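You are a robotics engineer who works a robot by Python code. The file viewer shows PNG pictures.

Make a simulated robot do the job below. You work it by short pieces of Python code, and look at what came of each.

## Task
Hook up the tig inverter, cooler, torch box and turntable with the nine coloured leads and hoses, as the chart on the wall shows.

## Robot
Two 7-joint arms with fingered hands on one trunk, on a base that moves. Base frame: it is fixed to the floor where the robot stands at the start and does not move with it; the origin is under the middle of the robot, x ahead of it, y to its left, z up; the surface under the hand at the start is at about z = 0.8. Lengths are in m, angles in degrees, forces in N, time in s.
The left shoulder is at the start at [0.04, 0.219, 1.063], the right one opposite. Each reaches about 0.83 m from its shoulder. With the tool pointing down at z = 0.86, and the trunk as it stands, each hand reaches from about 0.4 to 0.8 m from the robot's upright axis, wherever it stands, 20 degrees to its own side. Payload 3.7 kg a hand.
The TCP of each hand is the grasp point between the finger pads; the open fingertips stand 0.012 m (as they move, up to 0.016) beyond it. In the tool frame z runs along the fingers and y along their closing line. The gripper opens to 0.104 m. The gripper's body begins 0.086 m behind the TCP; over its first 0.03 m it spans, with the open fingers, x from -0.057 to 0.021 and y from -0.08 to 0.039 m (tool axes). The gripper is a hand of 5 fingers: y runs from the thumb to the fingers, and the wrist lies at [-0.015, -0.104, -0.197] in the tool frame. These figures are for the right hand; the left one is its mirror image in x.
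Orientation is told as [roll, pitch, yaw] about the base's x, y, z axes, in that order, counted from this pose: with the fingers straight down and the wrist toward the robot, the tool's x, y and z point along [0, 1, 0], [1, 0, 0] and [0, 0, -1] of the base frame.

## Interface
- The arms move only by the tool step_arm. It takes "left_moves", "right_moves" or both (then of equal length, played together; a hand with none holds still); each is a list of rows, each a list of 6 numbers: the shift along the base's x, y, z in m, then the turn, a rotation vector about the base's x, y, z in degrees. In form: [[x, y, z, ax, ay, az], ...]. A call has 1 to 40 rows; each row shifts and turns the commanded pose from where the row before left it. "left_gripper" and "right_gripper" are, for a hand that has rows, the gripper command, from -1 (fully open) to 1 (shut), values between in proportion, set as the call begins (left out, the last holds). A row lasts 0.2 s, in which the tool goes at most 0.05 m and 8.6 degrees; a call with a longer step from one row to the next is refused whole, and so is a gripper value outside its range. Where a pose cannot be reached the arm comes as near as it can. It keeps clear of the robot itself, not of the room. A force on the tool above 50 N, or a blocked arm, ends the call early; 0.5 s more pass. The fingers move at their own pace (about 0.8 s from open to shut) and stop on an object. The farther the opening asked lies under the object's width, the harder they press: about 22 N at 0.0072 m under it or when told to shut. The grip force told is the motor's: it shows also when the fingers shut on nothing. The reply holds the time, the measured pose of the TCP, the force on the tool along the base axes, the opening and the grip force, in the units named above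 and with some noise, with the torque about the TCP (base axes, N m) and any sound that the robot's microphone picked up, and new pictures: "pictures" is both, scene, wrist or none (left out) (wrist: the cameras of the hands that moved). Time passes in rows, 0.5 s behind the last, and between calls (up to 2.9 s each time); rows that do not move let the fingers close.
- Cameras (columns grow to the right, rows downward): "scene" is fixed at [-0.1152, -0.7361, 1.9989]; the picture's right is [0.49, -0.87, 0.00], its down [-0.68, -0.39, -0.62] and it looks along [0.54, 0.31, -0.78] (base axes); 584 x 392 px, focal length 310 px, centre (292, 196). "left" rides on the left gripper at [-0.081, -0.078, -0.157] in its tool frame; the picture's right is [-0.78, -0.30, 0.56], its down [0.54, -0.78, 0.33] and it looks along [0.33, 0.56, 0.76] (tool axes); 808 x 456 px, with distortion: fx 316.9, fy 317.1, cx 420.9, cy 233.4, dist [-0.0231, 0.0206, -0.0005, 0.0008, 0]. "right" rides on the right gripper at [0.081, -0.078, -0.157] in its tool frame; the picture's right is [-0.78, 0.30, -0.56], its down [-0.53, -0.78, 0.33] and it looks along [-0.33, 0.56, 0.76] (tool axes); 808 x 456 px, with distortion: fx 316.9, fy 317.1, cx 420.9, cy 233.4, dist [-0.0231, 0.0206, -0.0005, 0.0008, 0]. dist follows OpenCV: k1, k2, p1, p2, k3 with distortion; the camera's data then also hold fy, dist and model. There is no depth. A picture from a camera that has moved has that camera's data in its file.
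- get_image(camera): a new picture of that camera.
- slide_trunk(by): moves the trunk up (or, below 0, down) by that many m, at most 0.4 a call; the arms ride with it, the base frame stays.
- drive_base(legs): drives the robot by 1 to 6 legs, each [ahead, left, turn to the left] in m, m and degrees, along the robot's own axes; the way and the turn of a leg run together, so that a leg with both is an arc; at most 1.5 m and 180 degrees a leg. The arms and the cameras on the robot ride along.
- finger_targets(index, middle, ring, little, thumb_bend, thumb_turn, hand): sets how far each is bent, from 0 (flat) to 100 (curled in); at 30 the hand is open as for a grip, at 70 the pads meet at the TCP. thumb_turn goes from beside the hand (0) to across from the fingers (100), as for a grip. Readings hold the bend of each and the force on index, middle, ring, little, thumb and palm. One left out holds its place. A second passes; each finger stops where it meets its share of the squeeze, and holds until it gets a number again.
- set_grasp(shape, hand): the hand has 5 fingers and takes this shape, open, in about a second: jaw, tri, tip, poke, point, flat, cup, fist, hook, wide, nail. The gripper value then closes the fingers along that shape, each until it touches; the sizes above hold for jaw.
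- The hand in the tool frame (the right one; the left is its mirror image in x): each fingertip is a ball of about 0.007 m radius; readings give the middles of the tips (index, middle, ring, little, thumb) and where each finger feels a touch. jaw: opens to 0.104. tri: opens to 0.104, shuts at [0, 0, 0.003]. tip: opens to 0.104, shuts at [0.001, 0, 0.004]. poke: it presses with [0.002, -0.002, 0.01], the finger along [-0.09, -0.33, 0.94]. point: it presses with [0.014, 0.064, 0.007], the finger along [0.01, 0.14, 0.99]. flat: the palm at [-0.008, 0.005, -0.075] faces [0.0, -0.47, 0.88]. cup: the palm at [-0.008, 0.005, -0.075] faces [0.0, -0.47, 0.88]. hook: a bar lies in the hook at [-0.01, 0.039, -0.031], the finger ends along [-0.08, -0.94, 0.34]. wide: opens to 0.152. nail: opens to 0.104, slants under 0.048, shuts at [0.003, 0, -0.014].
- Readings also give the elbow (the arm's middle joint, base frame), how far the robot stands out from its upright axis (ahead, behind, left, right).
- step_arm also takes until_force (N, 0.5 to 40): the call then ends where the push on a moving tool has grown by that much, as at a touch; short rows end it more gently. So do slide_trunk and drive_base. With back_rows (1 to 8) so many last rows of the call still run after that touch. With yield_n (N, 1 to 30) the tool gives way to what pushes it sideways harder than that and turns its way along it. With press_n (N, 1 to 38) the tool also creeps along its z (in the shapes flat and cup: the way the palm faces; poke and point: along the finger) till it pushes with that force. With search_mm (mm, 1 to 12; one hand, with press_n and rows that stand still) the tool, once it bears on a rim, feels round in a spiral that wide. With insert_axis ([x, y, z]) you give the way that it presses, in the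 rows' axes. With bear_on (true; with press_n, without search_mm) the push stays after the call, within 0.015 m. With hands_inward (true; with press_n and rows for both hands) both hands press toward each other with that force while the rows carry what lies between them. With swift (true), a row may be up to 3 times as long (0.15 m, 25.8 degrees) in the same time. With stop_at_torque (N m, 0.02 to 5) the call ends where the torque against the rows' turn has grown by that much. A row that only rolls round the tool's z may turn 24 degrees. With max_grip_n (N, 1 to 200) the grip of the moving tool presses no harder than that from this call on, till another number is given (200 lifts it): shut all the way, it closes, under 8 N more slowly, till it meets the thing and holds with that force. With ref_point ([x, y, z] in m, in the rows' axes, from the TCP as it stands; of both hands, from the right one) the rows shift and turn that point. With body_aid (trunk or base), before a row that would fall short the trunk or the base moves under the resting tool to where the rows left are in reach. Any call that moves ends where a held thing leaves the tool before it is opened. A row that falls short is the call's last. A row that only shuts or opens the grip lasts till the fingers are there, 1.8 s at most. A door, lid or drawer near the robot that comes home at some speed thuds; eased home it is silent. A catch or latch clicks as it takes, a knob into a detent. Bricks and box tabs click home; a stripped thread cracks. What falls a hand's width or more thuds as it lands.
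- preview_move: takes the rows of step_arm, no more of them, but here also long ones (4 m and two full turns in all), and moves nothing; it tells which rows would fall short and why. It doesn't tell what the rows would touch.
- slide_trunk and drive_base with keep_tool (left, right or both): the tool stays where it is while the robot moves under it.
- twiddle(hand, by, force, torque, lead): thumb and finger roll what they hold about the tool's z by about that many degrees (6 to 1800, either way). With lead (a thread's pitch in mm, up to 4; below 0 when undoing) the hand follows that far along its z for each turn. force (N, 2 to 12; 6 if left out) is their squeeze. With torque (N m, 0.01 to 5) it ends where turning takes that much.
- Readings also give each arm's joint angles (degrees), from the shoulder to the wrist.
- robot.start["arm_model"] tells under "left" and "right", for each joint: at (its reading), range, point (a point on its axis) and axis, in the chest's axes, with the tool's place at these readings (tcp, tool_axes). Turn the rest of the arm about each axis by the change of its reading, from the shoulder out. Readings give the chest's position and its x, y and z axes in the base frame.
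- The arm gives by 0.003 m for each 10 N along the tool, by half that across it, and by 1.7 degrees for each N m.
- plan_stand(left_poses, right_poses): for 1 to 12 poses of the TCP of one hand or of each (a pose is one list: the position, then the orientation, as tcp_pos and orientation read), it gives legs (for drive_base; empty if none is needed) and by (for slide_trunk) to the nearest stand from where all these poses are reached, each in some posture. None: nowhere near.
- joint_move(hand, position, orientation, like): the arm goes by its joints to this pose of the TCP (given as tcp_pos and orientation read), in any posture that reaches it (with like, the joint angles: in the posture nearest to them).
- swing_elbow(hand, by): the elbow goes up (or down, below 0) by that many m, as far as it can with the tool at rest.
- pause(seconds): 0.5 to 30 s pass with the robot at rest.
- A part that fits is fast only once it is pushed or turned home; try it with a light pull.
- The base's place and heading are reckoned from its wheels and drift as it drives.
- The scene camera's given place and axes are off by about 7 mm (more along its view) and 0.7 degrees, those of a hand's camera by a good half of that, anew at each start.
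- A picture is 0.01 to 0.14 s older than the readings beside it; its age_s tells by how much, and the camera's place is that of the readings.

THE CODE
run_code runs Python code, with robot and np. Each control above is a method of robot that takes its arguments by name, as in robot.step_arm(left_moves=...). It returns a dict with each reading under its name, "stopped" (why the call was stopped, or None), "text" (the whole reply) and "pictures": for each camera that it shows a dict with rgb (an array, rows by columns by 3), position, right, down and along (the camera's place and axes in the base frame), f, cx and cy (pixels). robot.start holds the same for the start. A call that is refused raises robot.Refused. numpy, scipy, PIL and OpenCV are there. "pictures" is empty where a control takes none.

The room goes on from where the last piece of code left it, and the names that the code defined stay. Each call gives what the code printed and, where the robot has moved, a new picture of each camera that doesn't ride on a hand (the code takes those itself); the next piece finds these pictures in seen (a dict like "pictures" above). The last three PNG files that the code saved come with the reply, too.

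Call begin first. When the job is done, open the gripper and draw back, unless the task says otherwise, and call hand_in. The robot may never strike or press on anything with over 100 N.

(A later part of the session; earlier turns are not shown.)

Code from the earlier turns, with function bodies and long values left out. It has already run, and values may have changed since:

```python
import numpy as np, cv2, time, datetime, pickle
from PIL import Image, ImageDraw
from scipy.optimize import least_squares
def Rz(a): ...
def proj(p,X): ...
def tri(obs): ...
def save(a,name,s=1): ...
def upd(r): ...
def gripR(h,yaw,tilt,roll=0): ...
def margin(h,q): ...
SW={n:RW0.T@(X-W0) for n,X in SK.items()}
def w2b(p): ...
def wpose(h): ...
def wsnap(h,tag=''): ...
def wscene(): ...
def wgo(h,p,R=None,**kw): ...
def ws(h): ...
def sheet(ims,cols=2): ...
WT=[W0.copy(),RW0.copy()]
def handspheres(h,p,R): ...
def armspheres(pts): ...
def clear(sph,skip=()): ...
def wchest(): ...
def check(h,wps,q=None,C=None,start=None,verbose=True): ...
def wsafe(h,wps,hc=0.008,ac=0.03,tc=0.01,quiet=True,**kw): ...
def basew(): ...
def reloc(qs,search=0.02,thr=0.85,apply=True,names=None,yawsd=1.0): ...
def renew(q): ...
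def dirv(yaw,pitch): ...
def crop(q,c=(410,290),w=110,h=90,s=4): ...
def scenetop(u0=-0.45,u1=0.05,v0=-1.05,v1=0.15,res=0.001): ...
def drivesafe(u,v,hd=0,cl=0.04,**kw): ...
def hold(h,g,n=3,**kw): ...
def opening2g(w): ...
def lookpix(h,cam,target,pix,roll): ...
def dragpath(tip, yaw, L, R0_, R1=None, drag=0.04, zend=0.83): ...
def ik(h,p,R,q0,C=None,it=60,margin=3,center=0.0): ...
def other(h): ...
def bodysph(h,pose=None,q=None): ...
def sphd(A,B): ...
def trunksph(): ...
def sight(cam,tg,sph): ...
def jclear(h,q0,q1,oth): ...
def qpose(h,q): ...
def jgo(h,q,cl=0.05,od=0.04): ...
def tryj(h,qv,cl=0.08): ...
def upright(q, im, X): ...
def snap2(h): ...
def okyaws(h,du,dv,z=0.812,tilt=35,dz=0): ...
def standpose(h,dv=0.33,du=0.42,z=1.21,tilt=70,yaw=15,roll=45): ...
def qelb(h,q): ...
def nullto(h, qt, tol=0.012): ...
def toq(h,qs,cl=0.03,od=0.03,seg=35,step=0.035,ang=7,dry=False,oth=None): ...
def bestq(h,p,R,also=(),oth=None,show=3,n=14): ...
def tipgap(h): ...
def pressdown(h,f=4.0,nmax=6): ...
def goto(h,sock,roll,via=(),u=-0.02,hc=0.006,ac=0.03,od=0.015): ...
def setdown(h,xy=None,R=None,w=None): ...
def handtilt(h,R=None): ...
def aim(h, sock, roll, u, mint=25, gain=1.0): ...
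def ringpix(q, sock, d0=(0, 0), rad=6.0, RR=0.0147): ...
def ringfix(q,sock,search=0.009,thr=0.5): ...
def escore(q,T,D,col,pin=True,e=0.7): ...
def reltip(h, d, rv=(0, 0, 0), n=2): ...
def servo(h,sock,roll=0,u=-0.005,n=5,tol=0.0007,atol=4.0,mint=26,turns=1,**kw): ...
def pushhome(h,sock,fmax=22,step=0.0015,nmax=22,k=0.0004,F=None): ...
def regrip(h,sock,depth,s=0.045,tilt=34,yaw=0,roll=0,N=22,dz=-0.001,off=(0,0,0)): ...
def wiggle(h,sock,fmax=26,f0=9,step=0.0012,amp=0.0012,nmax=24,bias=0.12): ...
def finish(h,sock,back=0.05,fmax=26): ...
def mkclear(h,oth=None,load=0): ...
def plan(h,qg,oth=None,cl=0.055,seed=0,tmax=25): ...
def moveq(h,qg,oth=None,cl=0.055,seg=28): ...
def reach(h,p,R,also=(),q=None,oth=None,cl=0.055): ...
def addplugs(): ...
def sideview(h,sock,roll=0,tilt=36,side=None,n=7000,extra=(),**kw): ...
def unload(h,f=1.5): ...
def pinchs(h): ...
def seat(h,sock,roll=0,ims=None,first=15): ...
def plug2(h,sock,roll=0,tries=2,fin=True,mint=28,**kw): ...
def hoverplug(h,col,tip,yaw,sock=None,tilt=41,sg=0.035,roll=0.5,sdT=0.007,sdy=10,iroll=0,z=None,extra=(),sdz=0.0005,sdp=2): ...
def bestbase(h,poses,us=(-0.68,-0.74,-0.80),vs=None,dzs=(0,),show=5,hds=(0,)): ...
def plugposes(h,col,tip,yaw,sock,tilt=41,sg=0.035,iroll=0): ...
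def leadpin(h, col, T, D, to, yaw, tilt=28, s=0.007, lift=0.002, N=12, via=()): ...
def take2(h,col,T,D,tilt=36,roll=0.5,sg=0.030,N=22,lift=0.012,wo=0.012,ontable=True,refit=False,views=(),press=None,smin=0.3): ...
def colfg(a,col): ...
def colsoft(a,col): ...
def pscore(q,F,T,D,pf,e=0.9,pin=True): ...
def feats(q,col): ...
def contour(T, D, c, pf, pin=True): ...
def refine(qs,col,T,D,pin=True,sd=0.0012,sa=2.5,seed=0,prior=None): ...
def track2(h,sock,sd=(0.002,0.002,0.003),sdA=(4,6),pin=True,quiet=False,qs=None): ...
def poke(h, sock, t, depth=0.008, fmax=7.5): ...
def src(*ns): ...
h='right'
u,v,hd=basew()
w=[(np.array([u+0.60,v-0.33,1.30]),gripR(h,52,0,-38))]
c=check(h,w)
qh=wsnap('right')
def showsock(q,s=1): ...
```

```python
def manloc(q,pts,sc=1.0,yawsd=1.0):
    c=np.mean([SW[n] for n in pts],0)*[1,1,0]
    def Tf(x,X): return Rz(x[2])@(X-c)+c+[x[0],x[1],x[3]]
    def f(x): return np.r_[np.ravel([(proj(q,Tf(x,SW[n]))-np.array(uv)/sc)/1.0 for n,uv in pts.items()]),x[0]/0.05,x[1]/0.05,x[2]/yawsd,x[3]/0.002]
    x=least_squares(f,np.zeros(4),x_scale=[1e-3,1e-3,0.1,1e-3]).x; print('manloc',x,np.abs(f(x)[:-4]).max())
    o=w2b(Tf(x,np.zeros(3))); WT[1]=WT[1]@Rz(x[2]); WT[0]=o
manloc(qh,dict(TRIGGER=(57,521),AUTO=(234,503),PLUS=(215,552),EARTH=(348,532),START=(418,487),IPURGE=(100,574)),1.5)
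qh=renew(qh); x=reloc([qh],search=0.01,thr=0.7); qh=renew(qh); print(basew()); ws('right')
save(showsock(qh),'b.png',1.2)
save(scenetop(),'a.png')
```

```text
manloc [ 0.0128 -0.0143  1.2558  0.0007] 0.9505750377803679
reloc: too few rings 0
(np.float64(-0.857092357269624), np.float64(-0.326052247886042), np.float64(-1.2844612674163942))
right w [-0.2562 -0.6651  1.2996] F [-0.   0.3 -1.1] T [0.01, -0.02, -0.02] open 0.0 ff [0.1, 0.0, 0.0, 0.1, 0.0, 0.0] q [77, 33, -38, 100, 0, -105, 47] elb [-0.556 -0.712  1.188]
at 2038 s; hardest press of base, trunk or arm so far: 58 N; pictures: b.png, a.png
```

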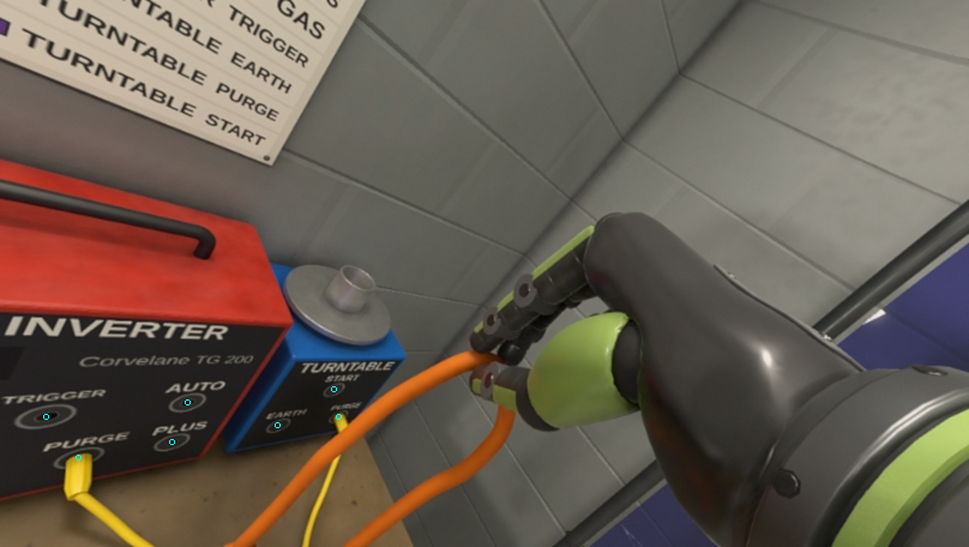

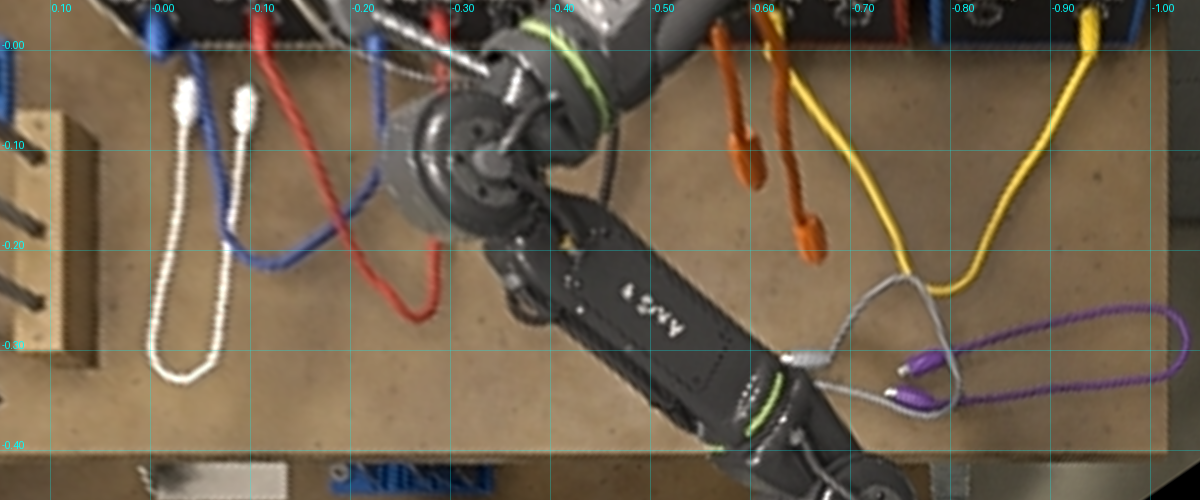

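```python
src('lookpose','bestlook','aim','sidecam','plan','tri')
ql=wsnap('left'); save(ql['rgb'],'b.png')
```

```text
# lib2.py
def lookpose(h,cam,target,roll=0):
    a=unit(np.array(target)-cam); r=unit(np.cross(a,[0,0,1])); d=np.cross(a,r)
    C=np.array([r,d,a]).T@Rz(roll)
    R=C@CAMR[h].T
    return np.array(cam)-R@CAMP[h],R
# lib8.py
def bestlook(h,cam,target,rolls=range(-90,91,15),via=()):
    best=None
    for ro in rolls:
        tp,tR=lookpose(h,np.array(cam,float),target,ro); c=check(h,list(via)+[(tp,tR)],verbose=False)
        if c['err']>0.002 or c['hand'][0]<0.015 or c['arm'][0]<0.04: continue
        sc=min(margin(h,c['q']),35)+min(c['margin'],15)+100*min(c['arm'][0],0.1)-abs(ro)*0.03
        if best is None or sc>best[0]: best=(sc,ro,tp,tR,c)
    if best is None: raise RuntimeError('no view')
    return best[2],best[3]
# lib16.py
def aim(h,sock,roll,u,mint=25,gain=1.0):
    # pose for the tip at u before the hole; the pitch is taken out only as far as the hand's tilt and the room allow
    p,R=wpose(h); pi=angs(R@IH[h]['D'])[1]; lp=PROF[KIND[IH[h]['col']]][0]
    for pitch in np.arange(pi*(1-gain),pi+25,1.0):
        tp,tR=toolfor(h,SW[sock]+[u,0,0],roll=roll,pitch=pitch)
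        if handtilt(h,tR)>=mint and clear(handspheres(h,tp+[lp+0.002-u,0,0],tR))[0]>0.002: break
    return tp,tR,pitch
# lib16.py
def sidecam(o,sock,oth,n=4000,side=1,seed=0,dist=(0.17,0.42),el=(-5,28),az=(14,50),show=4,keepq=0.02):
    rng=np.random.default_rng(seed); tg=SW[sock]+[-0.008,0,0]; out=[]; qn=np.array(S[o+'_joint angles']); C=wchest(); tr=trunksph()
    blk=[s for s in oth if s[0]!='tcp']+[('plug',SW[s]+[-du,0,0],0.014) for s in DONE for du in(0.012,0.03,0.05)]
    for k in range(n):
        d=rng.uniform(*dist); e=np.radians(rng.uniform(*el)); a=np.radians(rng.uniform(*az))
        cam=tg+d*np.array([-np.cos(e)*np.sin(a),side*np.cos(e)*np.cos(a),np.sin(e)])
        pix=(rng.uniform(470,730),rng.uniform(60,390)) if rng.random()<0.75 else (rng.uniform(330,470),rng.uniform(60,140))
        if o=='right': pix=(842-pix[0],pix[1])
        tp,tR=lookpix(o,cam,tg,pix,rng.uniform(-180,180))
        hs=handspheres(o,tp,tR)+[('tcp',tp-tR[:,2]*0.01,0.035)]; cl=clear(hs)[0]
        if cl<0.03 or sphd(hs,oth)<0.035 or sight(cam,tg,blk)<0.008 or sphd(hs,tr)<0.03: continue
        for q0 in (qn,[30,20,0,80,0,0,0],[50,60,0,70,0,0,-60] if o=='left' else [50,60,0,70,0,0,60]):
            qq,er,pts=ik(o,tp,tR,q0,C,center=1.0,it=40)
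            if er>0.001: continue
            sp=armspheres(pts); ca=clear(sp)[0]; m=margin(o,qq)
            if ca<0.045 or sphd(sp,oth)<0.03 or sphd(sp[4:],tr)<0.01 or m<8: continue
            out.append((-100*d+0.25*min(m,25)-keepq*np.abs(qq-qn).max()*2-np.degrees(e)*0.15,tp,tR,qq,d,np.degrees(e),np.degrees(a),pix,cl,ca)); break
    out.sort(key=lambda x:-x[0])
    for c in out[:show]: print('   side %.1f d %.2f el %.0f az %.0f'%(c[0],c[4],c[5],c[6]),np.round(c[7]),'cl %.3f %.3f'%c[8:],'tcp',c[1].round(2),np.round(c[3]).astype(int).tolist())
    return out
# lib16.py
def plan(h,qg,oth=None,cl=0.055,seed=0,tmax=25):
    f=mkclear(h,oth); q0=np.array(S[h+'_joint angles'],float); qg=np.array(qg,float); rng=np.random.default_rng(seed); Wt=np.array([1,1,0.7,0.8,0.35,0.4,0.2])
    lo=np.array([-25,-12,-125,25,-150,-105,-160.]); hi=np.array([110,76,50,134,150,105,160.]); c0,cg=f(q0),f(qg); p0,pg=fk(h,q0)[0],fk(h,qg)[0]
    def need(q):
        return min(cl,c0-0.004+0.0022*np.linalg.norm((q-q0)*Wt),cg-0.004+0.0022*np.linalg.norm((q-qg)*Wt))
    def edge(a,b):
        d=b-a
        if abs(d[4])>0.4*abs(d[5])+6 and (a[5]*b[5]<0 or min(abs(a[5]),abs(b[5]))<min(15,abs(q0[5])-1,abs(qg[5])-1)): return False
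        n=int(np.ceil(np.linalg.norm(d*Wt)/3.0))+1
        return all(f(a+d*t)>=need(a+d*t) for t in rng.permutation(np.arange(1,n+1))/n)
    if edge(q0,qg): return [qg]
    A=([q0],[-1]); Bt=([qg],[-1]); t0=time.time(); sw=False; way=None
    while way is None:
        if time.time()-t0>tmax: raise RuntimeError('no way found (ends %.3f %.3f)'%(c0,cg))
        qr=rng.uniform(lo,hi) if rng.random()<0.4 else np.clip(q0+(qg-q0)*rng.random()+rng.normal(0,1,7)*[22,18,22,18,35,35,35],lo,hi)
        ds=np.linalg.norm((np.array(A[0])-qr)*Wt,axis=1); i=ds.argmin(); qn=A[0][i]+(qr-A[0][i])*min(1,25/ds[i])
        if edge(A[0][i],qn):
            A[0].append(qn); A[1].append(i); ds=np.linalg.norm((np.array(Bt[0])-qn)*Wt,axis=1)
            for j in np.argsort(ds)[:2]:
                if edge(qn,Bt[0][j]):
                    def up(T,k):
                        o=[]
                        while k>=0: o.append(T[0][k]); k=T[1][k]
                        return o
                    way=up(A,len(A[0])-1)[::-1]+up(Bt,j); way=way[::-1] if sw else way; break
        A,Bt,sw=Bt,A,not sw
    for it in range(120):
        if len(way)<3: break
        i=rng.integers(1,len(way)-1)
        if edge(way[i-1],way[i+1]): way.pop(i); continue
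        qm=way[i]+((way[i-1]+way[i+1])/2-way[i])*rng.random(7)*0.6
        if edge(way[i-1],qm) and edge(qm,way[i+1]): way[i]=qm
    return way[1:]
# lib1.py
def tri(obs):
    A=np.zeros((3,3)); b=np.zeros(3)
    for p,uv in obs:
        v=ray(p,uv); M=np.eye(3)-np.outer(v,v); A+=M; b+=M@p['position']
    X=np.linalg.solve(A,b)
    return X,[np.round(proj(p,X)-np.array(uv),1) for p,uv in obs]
at 2041 s; hardest press of base, trunk or arm so far: 58 N; pictures: scene, b.png
```

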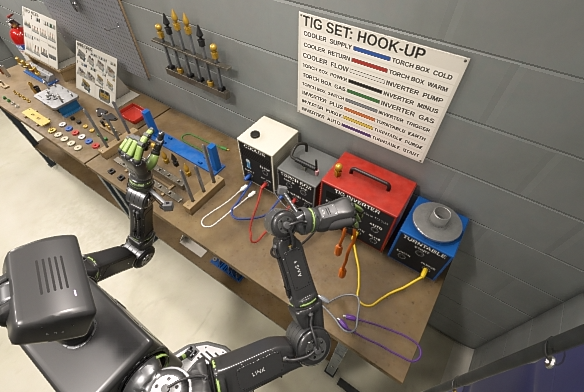

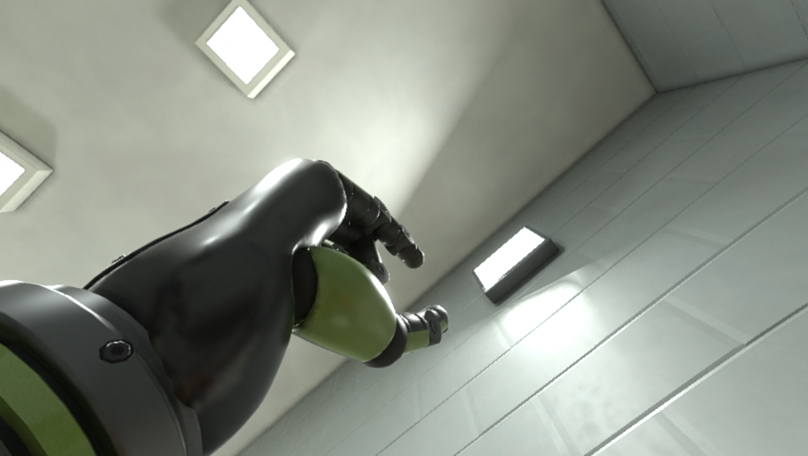

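```python
h='right'
W=dragpath((-0.05,-0.85),-38,0.36,gripR(h,52,0,-38),gripR(h,52,0,0),drag=0.03,zend=0.845)
for p,R in W: print(p.round(3))
o=bestbase(h,[W[0],W[3],W[6]],us=(-0.68,-0.74,-0.8),vs=np.arange(-0.6,-0.25,0.05),dzs=(0,-0.05))
o=bestbase(h,plugposes(h,'orange',(-0.07,-0.87),-38,'EARTH',sg=0.046)+plugposes(h,'orange',(-0.08,-0.78),-38,'PLUS',sg=0.046),us=(-0.68,-0.74),vs=np.arange(-0.6,-0.25,0.05),dzs=(0,-0.05))
```

```text
[-0.026 -0.868  1.173]
[-0.122 -0.793  1.144]
[-0.193 -0.738  1.099]
[-0.244 -0.698  1.044]
[-0.284 -0.667  0.983]
[-0.313 -0.644  0.917]
[-0.332 -0.63   0.845]
   48.0 base -0.74 -0.30 dz 0.00 hd 0 margin 18 arm 0.189 trunk 0.136 [66, 41, -27, 57, 3, -52, 40]
   46.1 base -0.80 -0.35 dz 0.00 hd 0 margin 16 arm 0.181 trunk 0.067 [76, 26, -20, 37, -13, -45, 39]
   42.3 base -0.74 -0.30 dz -0.05 hd 0 margin 13 arm 0.186 trunk 0.152 [74, 42, -30, 55, 6, -55, 36]
   41.6 base -0.80 -0.40 dz 0.00 hd 0 margin 12 arm 0.178 trunk 0.046 [72, 23, -21, 46, -16, -52, 43]
   40.2 base -0.80 -0.35 dz -0.05 hd 0 margin 10 arm 0.178 trunk 0.118 [84, 28, -34, 33, -2, -47, 41]
   48.2 base -0.68 -0.30 dz 0.00 hd 0 margin 23 arm 0.082 trunk 0.029 [38, 9, 19, 58, -54, -76, 126]
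   44.7 base -0.68 -0.30 dz -0.05 hd 0 margin 23 arm 0.069 trunk 0.031 [40, 8, 20, 66, -54, -81, 118]
   40.6 base -0.68 -0.35 dz 0.00 hd 0 margin 19 arm 0.083 trunk 0.013 [36, 4, 16, 63, -56, -80, 127]
   39.6 base -0.74 -0.40 dz -0.05 hd 0 margin 13 arm 0.083 trunk 0.034 [49, 2, 10, 49, -58, -86, 132]
   36.9 base -0.74 -0.45 dz -0.05 hd 0 margin 13 arm 0.083 trunk 0.025 [48, -3, 7, 51, -59, -90, 134]
at 2041 s; hardest press of base, trunk or arm so far: 58 N; pictures: none, as the robot has not moved
```

```python
drivesafe(-0.73,-0.31,0); ws('right')
p,R=wpose('right'); tg=p+[0,0,-0.33]; best=None
for cam in [(-0.30,-0.30,1.10),(-0.25,-0.28,1.12),(-0.3,-0.25,1.15),(-0.22,-0.3,1.15),(-0.25,-0.22,1.12)]:
    for ro in range(-60,61,20):
        for pix in[(600,200),(560,120)]:
            tp,tR=lookpix('left',np.array(cam),tg,pix,ro)
            hs=handspheres('left',tp,tR)+[('tcp',tp,0.03)]
            if clear(hs)[0]<0.05 or sphd(hs,bodysph('right'))<0.05: continue
            qq,er,pts=ik('left',tp,tR,[30,20,0,80,0,0,0],wchest(),center=1.0,it=40)
            if er>0.001: continue
            sc=min(margin('left',qq),30)+200*min(clear(armspheres(pts))[0],0.1)
            if best is None or sc>best[0]: best=(sc,cam,ro,pix,qq,tp,tR)
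print(best[:4],best[4].round(),best[5].round(2))
moveq('left',best[4]); ql=wsnap('left'); save(showsock(ql),'b.png',1.5)
```

```text
drive clearance (0.142, 'left upper', 'parts')
base [-0.73  -0.31  -0.084]
right w [-0.1216 -0.6344  1.2988] F [ 0.1  0.3 -0.7] T [0.02, 0.03, -0.03] open 0.0 ff [0.0, 0.1, 0.0, 0.1, 0.0, 0.0] q [77, 33, -38, 100, 0, -105, 47] elb [-0.422 -0.691  1.186]
(50.0, (-0.3, -0.3, 1.1), -60, (600, 200)) [ 21.  10. -39. 102.  28. -49.  81.] [-0.24 -0.4   0.95]
   way [[21, 10, -39, 102, 28, -49, 81]]
left w [-0.2475 -0.3995  0.9499] F [-0.4 -0.   0.3] T [-0.03, -0.02, 0.0] open 0.0264 ff [0.0, 0.0, 0.0, 0.0, 0.0, 0.1] q [21, 13, -40, 104, 28, -49, 83] elb [-0.563 -0.031  0.951]
at 2055 s; hardest press of base, trunk or arm so far: 58 N; pictures: scene, b.png
```

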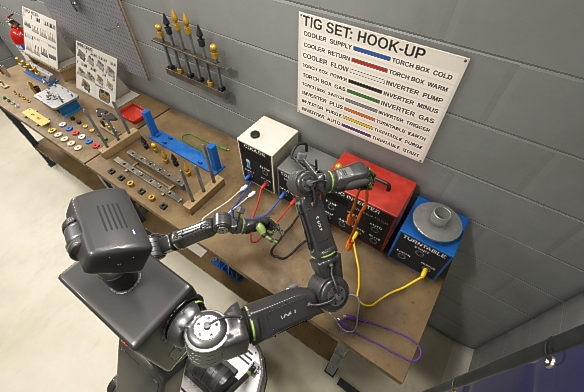

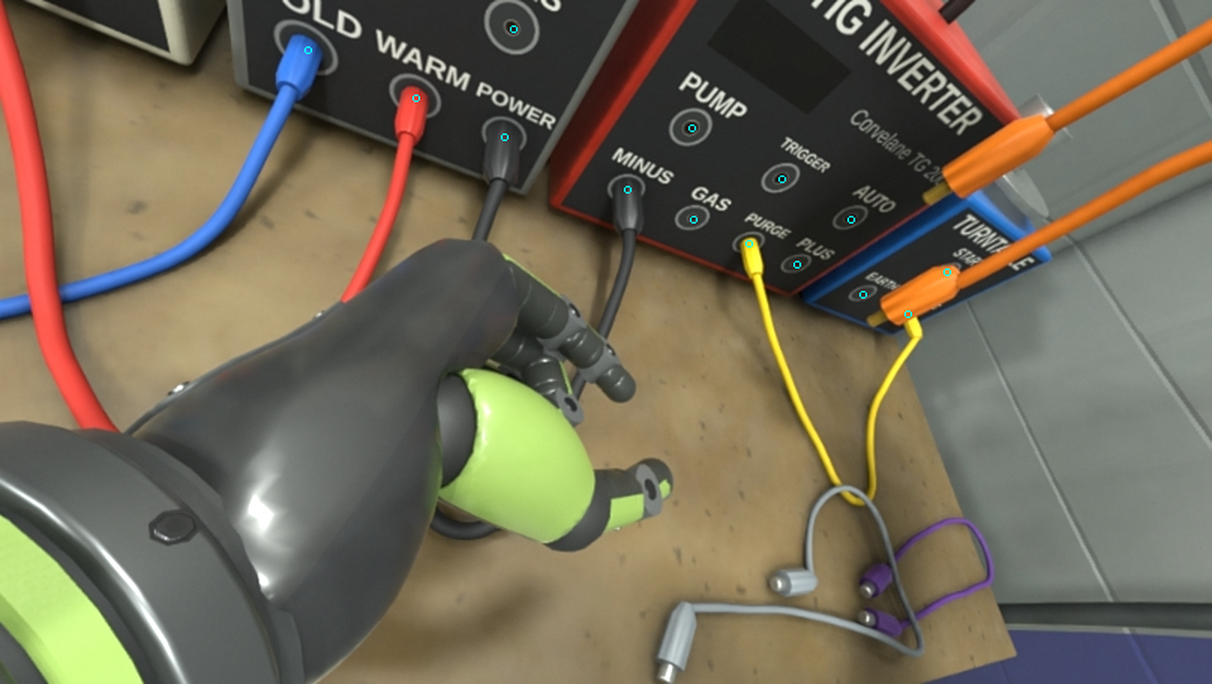

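```python
ql=wsnap('left'); qs=wscene(); x=reloc([ql],search=0.008); ql=renew(ql)
save(sheet([crop(qs,(352,225),40,40,8),crop(ql,(610,170),80,80,4)],2),'a.png'); ws('right')
```

```text
reloc n=5 rms 0.04 px  du 2.1 dv 0.8 mm yaw 0.11 dz -0.7 ['AUTO', 'IGAS', 'PUMP', 'TGAS', 'TRIGGER']
right w [-0.1244 -0.6368  1.2993] F [ 0.1 -0.7 -2.2] T [-0.02, 0.04, 0.0] open 0.0 ff [0.0, 0.1, 0.0, 0.0, 0.1, 0.0] q [77, 33, -38, 100, 0, -105, 47] elb [-0.423 -0.694  1.189]
at 2059 s; hardest press of base, trunk or arm so far: 58 N; pictures: scene, a.png
```

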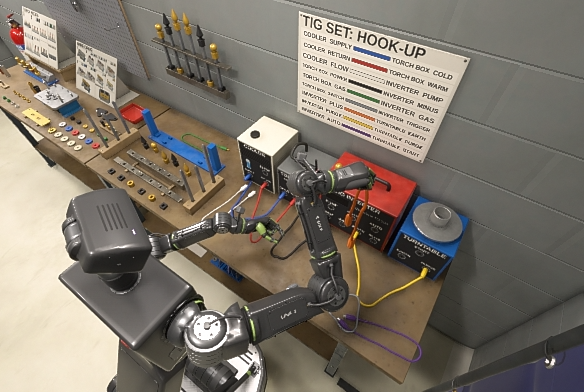

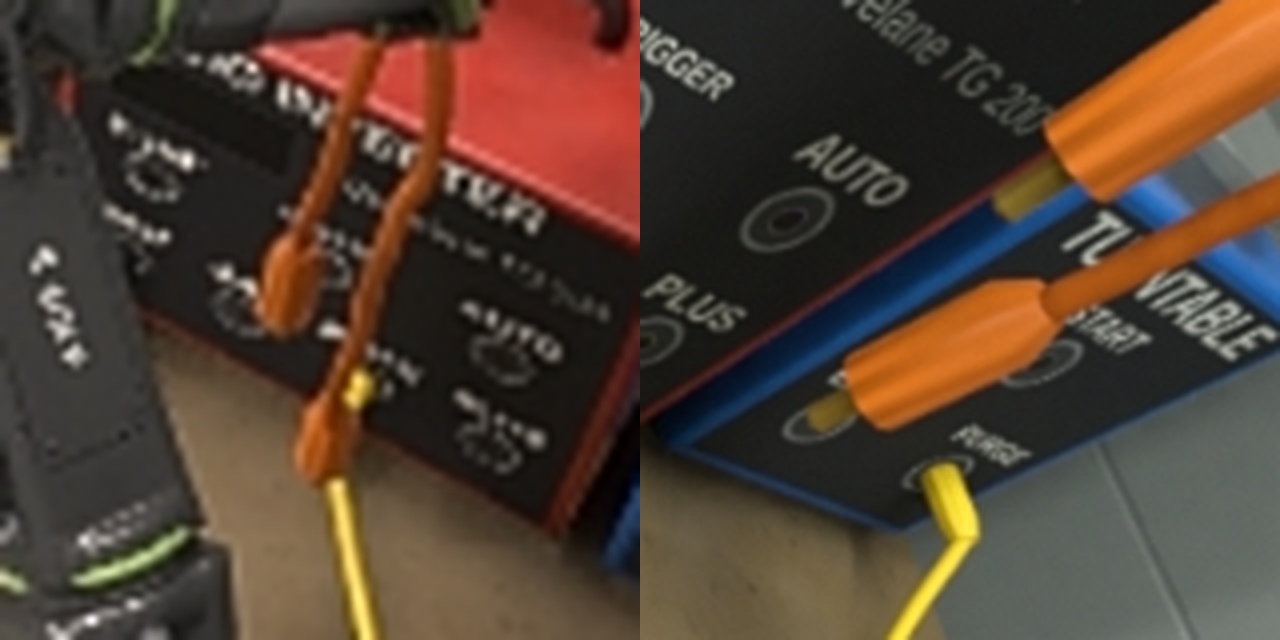

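```python
p,R=wpose('right')
for a,b in[((280,338),(1002,207)),((315,490),(812,418))]:
    X,e=tri([(qs,(312+a[0]/8,185+a[1]/8)),(ql,(530+(b[0]-640)/4,90+b[1]/4))]); print(X.round(3),(X-p).round(3),e)
```

```text
[-0.098 -0.615  1.015] [ 0.026  0.022 -0.284] [array([ 0.1, -0.6]), array([-0.2,  2.3])]
[-0.106 -0.653  0.932] [ 0.018 -0.017 -0.367] [array([ 0.5, -2. ]), array([-0.4,  6.3])]
at 2059 s; hardest press of base, trunk or arm so far: 58 N; pictures: none, as the robot has not moved
```

```python
def lay2(h,A,off,Ll,Ls,yaw0,yaw1,hy0,hy1,roll0=-38,drag=0.02,zend=0.845):
    # the long strand's tip touches at A; then the short one; the hand sweeps back along an arc
    dl=Ll-Ls; prof=[(0,Ll+0.012),(0.012,Ll-0.002)]
    if dl>0.02: prof+=[(0.55*dl+0.005,Ll-0.3*dl),(dl+0.012,Ls)]
    s0=prof[-1][0]; back=float(np.array(off)@dirv(yaw0,0)[:2]); tot=Ll+drag-back
    for f in np.arange(1,7)/6:
        hh=Ls*(1-f**1.35)+(zend-0.805)*f**1.35; prof.append((s0+(tot-s0)*(0.8*np.sqrt(max(1-(hh/Ls)**2,0))+0.2*f),hh))
    w=[]; xy=np.array(A,float)-off; sp=0
    for s,hh in prof:
        f=(s+sp)/2/tot; xy=xy-dirv(yaw0+(yaw1-yaw0)*f,0)[:2]*(s-sp); sp=s; g=1-(hh-(zend-0.805))/(Ll+0.012-(zend-0.805))
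        w.append((np.r_[xy,0.803+hh],gripR(h,hy0+(hy1-hy0)*s/tot,0,roll0*(1-g))))
    return w
h='right'; W=lay2(h,(-0.036,-0.88),(0.018,-0.017),0.367,0.284,-32,-62,55,40)
for p,R in W: print(p.round(3))
p,R=wpose(h); pre=[(np.array([-0.11,-0.80,1.29]),W[0][1]),(W[0][0]+[-0.02,0.01,0.05],W[0][1]),(W[0][0]+[0,0,0.01],W[0][1])]
c=check(h,pre+W); print([round(sphd(bodysph(h,x,c['q']),bodysph('left')),3) for x in W])
```

```text
[-0.054 -0.863  1.182]
[-0.064 -0.857  1.168]
[-0.096 -0.835  1.145]
[-0.131 -0.807  1.087]
[-0.197 -0.744  1.065]
[-0.232 -0.703  1.032]
[-0.257 -0.669  0.991]
[-0.275 -0.641  0.946]
[-0.289 -0.619  0.896]
[-0.298 -0.603  0.843]
check right hand (0.072, 'curl', 'table') arm (0.176, 'fore', 'table') tip (0.032, 'tcp', 'table') ikerr 0.000 margin 7 q2max 54 [16, 38, -34, 113, 3, -100, 84]
[0.338, 0.338, 0.339, 0.297, 0.24, 0.199, 0.161, 0.124, 0.087, 0.055]
at 2059 s; hardest press of base, trunk or arm so far: 58 N; pictures: none, as the robot has not moved
```

```python
pl,Rl=wpose('left'); wsafe('left',[(pl+[0,0.05,0.02],Rl)],step=0.02)
wsafe(h,pre,step=0.015); upd(robot.pause(seconds=1.5)); q1=wsnap('left')
wsafe(h,W[:4],step=0.012); ws(h); q2=wsnap('left')
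save(sheet([crop(q1,(580,230),120,110,2.5),crop(q2,(580,230),120,110,2.5)],2),'a.png')
```

```text
right w [-0.1306 -0.8077  1.0882] F [ 0.  -0.8 -1. ] T [-0.03, 0.05, -0.03] open 0.0 ff [0.0, 0.0, 0.0, 0.0, 0.0, 0.1] q [43, 54, -25, 95, 11, -76, 54] elb [-0.546 -0.777  1.105]
at 2076 s; hardest press of base, trunk or arm so far: 58 N; pictures: scene, a.png
```

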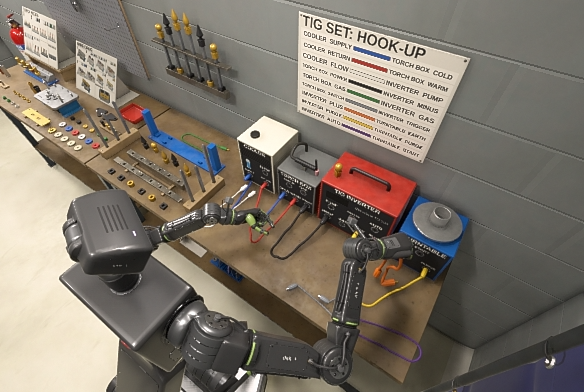

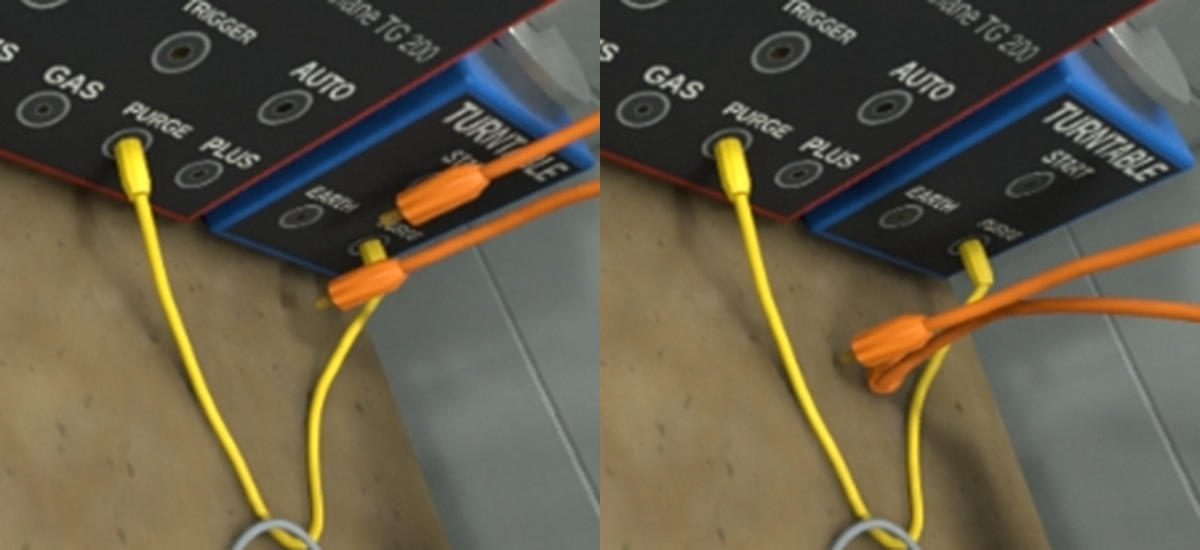

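```python
wsafe(h,W[4:],step=0.015); ws(h); q2=wsnap('left'); q3=wsnap('right')
save(sheet([crop(q2,(560,250),200,150,2),q3['rgb']],2),'a.png')
```

```text
right w [-0.2984 -0.6028  0.8427] F [-1.2  0.8  0.6] T [-0.02, -0.01, -0.03] open 0.0 ff [0.0, 0.0, 0.1, 0.0, 0.0, 0.0] q [16, 38, -34, 113, 3, -100, 83] elb [-0.609 -0.715  0.991]
at 2086 s; hardest press of base, trunk or arm so far: 58 N; pictures: scene, a.png
```

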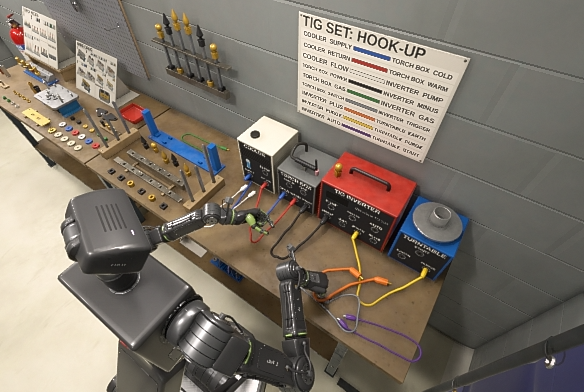

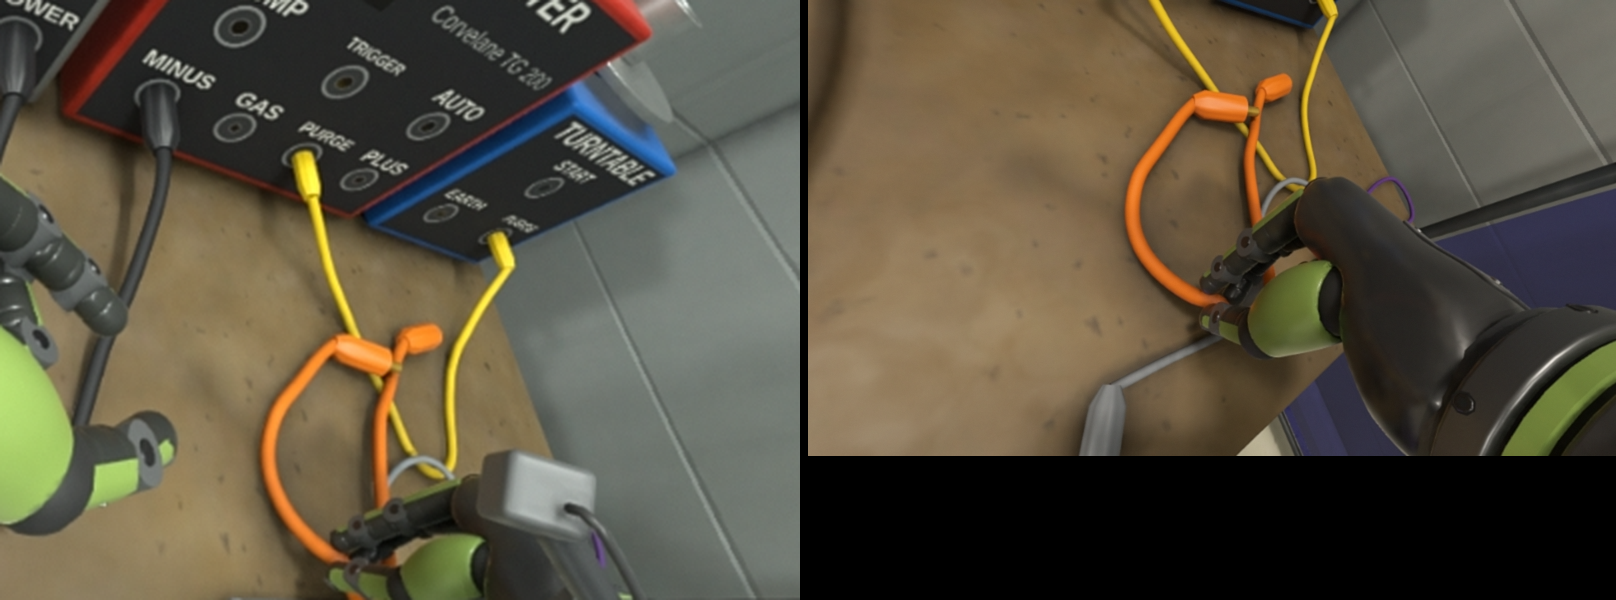

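```python
def lay3(h,A,off,Ll,Ls,yaw,hy,roll0=-38,drag=0.06,zend=0.845,hy1=None):
    dl=Ll-Ls; prof=[(0,Ll+0.010),(0.02,Ll-0.002)]; hy1=hy if hy1 is None else hy1
    if dl>0.02: prof+=[(0.6*dl+0.025,Ll-0.3*dl),(dl+0.035,Ls)]
    s0=prof[-1][0]; back=float(np.array(off)@dirv(yaw,0)[:2]); tot=s0+Ls+drag
    for f in np.arange(1,7)/6:
        hh=Ls*(1-f**1.35)+(zend-0.805)*f**1.35; prof.append((s0+Ls*(0.92*np.sqrt(max(1-(hh/Ls)**2,0))+0.08*f)+drag*f,hh))
    w=[]
    for s,hh in prof:
        g=1-(hh-(zend-0.805))/(Ll+0.010-(zend-0.805))
        w.append((np.r_[np.array(A)-off-dirv(yaw,0)[:2]*s,0.803+hh],gripR(h,hy+(hy1-hy)*s/tot,0,roll0*(1-g))))
    return w
h='right'; W=lay3(h,(-0.028,-0.595),(0.02,-0.01),0.367,0.284,-10,80,drag=0.02,zend=0.85)
for p,R in W: print(p.round(3))
o=bestbase(h,[W[0],W[3],W[6],W[-1]],us=(-0.74,-0.8,-0.84,-0.88),vs=np.arange(-0.5,-0.19,0.05),dzs=(0,))
```

```text
[-0.048 -0.585  1.18 ]
[-0.068 -0.582  1.168]
[-0.122 -0.572  1.145]
[-0.164 -0.565  1.087]
[-0.269 -0.546  1.066]
[-0.329 -0.535  1.033]
[-0.376 -0.527  0.993]
[-0.413 -0.521  0.949]
[-0.441 -0.516  0.9  ]
[-0.46  -0.512  0.848]
   48.7 base -0.88 -0.35 dz 0.00 hd 0 margin 19 arm 0.243 trunk 0.088 [77, 11, -34, 40, 3, -42, 33]
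   48.4 base -0.88 -0.25 dz 0.00 hd 0 margin 19 arm 0.246 trunk 0.133 [79, 19, -31, 35, 17, -35, 19]
   47.8 base -0.88 -0.30 dz 0.00 hd 0 margin 18 arm 0.245 trunk 0.113 [78, 15, -32, 39, 10, -39, 27]
   46.2 base -0.88 -0.40 dz 0.00 hd 0 margin 17 arm 0.242 trunk 0.064 [78, 6, -35, 39, -2, -44, 39]
   43.1 base -0.88 -0.45 dz 0.00 hd 0 margin 14 arm 0.242 trunk 0.039 [80, 0, -37, 34, -7, -44, 44]
at 2086 s; hardest press of base, trunk or arm so far: 58 N; pictures: none, as the robot has not moved
```

```python
h='right'
w=[(np.array([-0.27,-0.63,0.95]),gripR(h,45,0,-12)),(np.array([-0.21,-0.70,1.07]),gripR(h,55,0,-28)),(np.array([-0.16,-0.75,1.18]),gripR(h,62,0,-38)),(np.array([-0.14,-0.75,1.25]),gripR(h,65,0,-38)),(np.array([-0.08,-0.62,1.25]),gripR(h,75,0,-38))]
wsafe(h,w,step=0.018,quiet=False); ws(h)
drivesafe(-0.86,-0.31,0); ws(h)
ql=wsnap('left'); save(showsock(ql),'b.png',1.2)
```

```text
check right hand (0.09, 'curl', 'table') arm (0.185, 'upper', 'screen') tip (0.05, 'tcp', 'table') ikerr 0.000 margin 8 q2max 60 [66, 39, -32, 99, 16, -79, 40]
right w [-0.0798 -0.62    1.2495] F [-0.   0.1 -1.4] T [0.01, 0.03, -0.01] open 0.0 ff [0.0, 0.0, 0.1, 0.0, 0.1, 0.0] q [66, 39, -32, 100, 16, -79, 40] elb [-0.455 -0.723  1.146]
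drive clearance (0.134, 'left knuck', 'table')
base [-0.864 -0.309  0.51 ]
right w [-0.208  -0.6163  1.2492] F [ 1.1  0.4 -1.5] T [-0.01, 0.01, -0.01] open 0.0 ff [0.0, 0.1, 0.1, 0.1, 0.1, 0.0] q [66, 39, -32, 100, 16, -79, 40] elb [-0.58  -0.721  1.149]
at 2097 s; hardest press of base, trunk or arm so far: 58 N; pictures: scene, b.png
```

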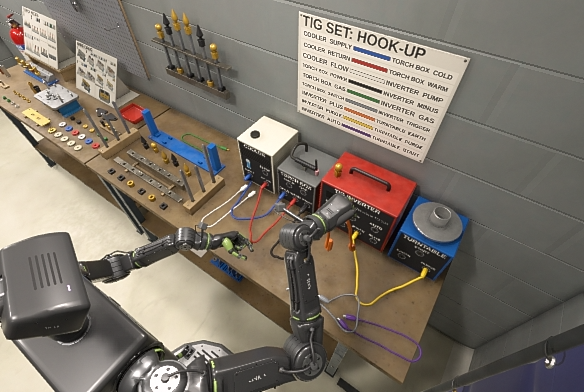

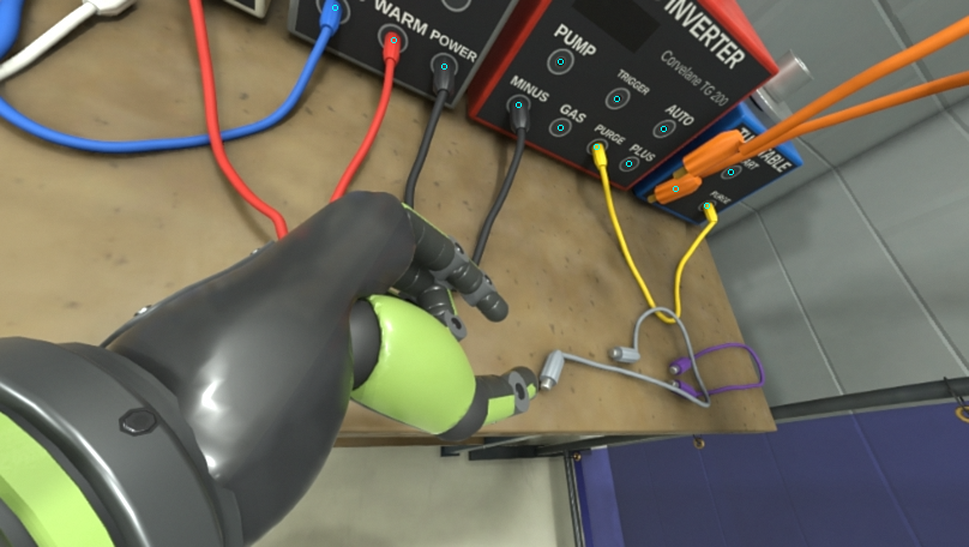

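```python
wsafe(h,[(np.array([-0.13,-0.60,1.22]),gripR(h,80,0,-38))],step=0.012); upd(robot.pause(seconds=3))
ql=wsnap('left'); qs=wscene(); x=reloc([ql],search=0.008); ql=renew(ql); p,R=wpose(h)
c1=proj(qs,p+[0.02,0,-0.31]).round(); c2=proj(ql,p+[0.02,0,-0.31]).round(); print(c1,c2)
save(sheet([crop(qs,c1,40,40,8),crop(ql,c2,80,80,4)],2),'a.png'); ws('right')
```

```text
reloc: too few rings 1
[339. 241.] [524. 147.]
right w [-0.13   -0.6008  1.2195] F [-0.8 -0.8 -2.3] T [-0.01, 0.02, -0.01] open 0.0 ff [0.1, 0.1, 0.1, 0.0, 0.1, 0.1] q [68, 32, -35, 80, 15, -63, 35] elb [-0.558 -0.684  1.148]
at 2106 s; hardest press of base, trunk or arm so far: 58 N; pictures: scene, a.png
```

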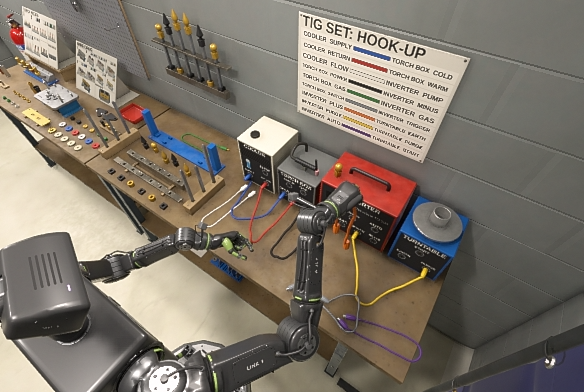

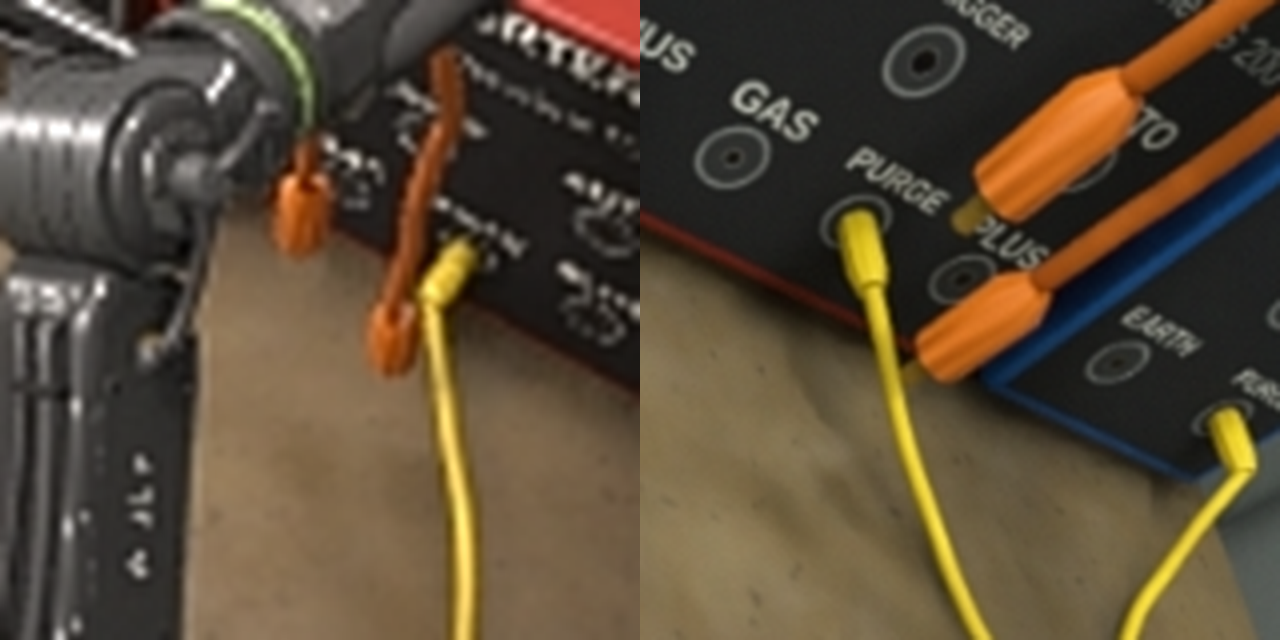

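```python
offs=[]
for a,b in[((297,262),(958,224)),((388,385),(905,376))]:
    X,e=tri([(qs,(c1[0]-40+a[0]/8,c1[1]-40+a[1]/8)),(ql,(c2[0]-80+(b[0]-640)/4,c2[1]-80+b[1]/4))]); print(X.round(3),(X-p).round(3),e); offs.append(X-p)
W=lay3(h,(-0.025,-0.595),offs[1][:2],-offs[1][2],-offs[0][2],-8,80,drag=0.015,zend=0.85)
for p_,R_ in W: print(p_.round(3))
c=check(h,W); print([round(sphd(bodysph(h,x,c['q']),bodysph('left')),3) for x in W])
```

```text
[-0.097 -0.578  0.933] [ 0.034  0.023 -0.286] [array([ 0. , -0.7]), array([0.1, 1.9])]
[-0.086 -0.637  0.855] [ 0.044 -0.036 -0.364] [array([ 0.1, -1. ]), array([0.1, 2.4])]
[-0.069 -0.559  1.177]
[-0.088 -0.557  1.165]
[-0.14  -0.549  1.144]
[-0.181 -0.544  1.089]
[-0.286 -0.529  1.068]
[-0.346 -0.52   1.035]
[-0.393 -0.514  0.995]
[-0.43  -0.509  0.95 ]
[-0.457 -0.505  0.901]
[-0.476 -0.502  0.848]
check right hand (0.101, 'knuck', 'table') arm (0.249, 'upper', 'screen') tip (0.08, 'tcp', 'table') ikerr 0.000 margin 8 q2max 43 [12, 43, -43, 128, 7, -86, 65]
[0.249, 0.245, 0.223, 0.192, 0.141, 0.126, 0.107, 0.109, 0.117, 0.12]
at 2106 s; hardest press of base, trunk or arm so far: 58 N; pictures: none, as the robot has not moved
```

```python
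wsafe(h,[(W[0][0]+[0,0,0.015],W[0][1])],step=0.008); upd(robot.pause(seconds=1))
wsafe(h,W[:7],step=0.014); q2=wsnap('left')
wsafe(h,W[7:],step=0.014); ws(h); q3=wsnap('left'); q4=wsnap('right')
save(sheet([crop(q2,(520,220),150,130,2),crop(q3,(520,220),150,130,2),q4['rgb']],2),'a.png')
```

```text
right w [-0.4759 -0.5016  0.8459] F [ 0.1  0.4 -0.3] T [0.01, -0.02, 0.0] open 0.0 ff [0.0, 0.0, 0.1, 0.1, 0.0, 0.1] q [12, 43, -44, 128, 6, -85, 65] elb [-0.754 -0.733  1.003]
at 2126 s; hardest press of base, trunk or arm so far: 58 N; pictures: scene, a.png
```

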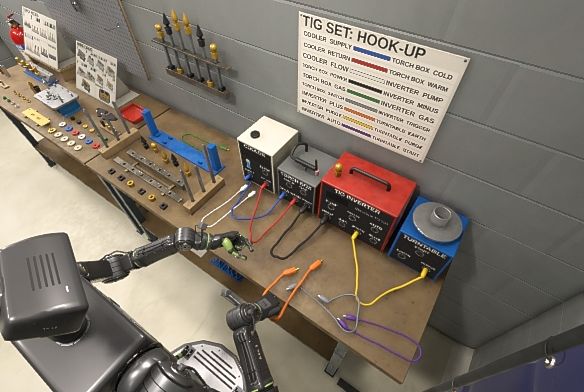

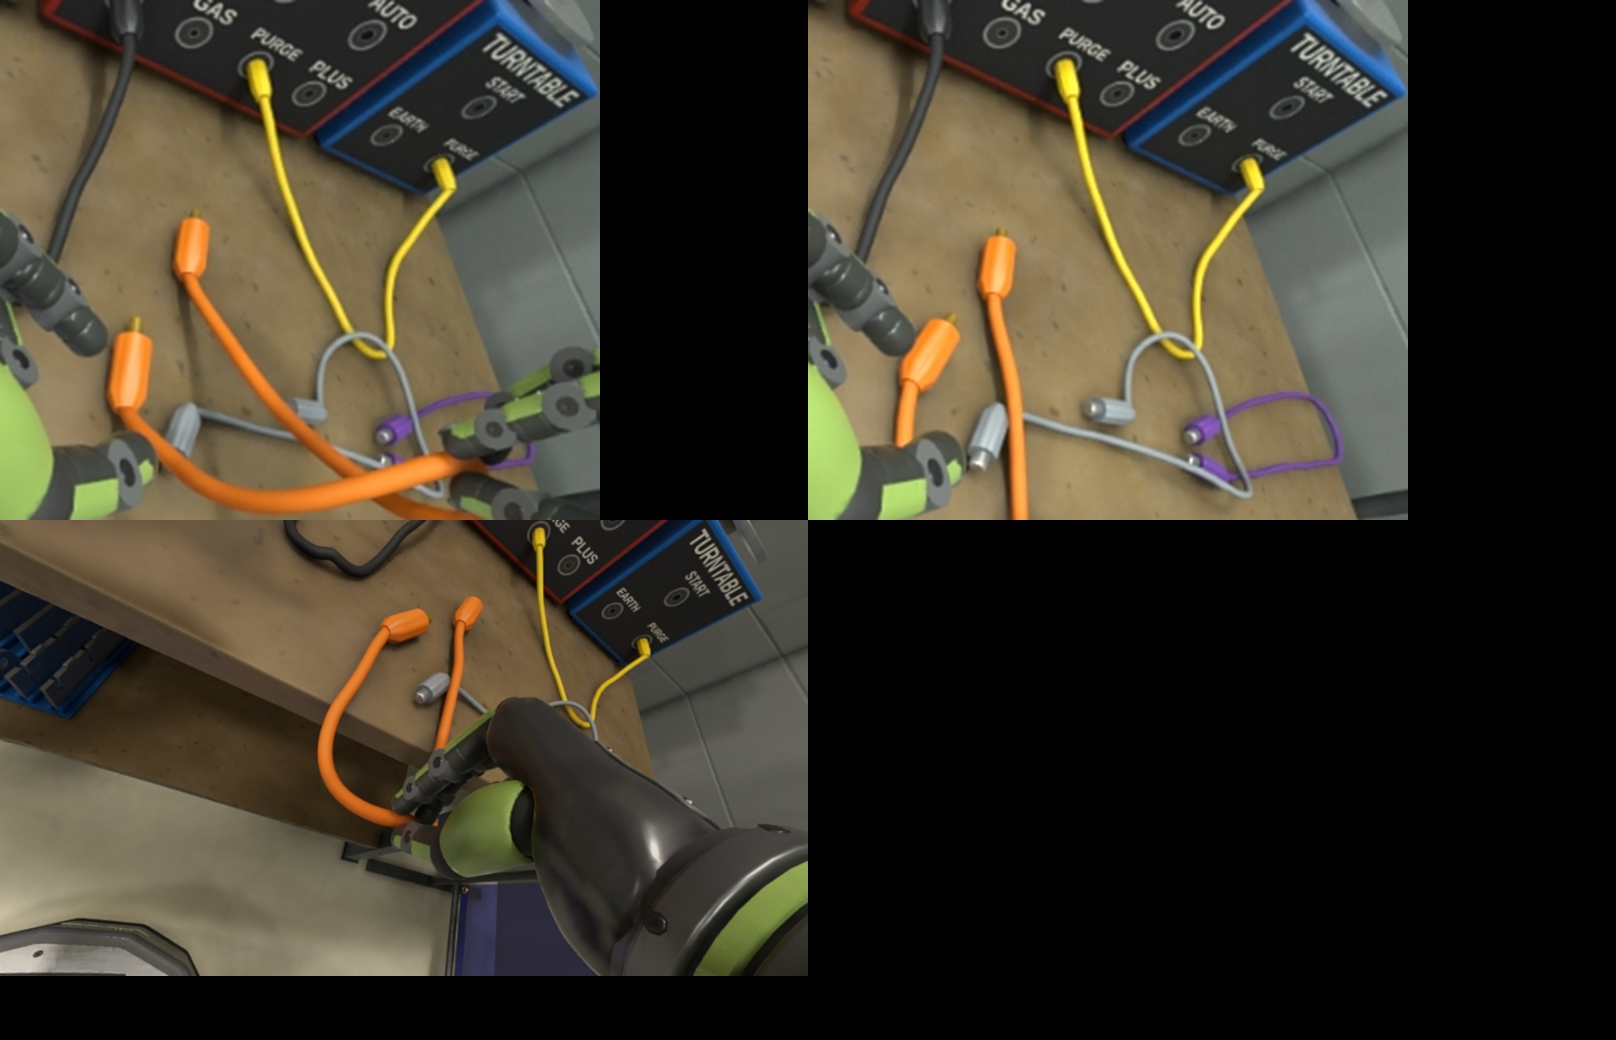

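```python
p,R=wpose(h); wsafe(h,[(np.array([-0.465,-0.505,0.812]),R)],step=0.008); hold(h,opening2g(0.03),4); q4=wsnap(h); wgo(h,wpose(h)[0]+[0,0,0.07],R,step=0.012); ws(h)
q5=wsnap(h); save(sheet([q4['rgb'],q5['rgb']],2),'b.png'); save(scenetop(-0.55,0.05,-1.05,-0.25),'a.png')
```

```text
right w [-0.4654 -0.5051  0.8806] F [-0.1  0.8  0. ] T [0.02, -0.02, -0.01] open 0.03 ff [0.0, 0.1, 0.1, 0.0, 0.0, 0.0] q [17, 43, -41, 130, 11, -91, 63] elb [-0.735 -0.737  1.007]
at 2132 s; hardest press of base, trunk or arm so far: 58 N; pictures: scene, b.png, a.png
```

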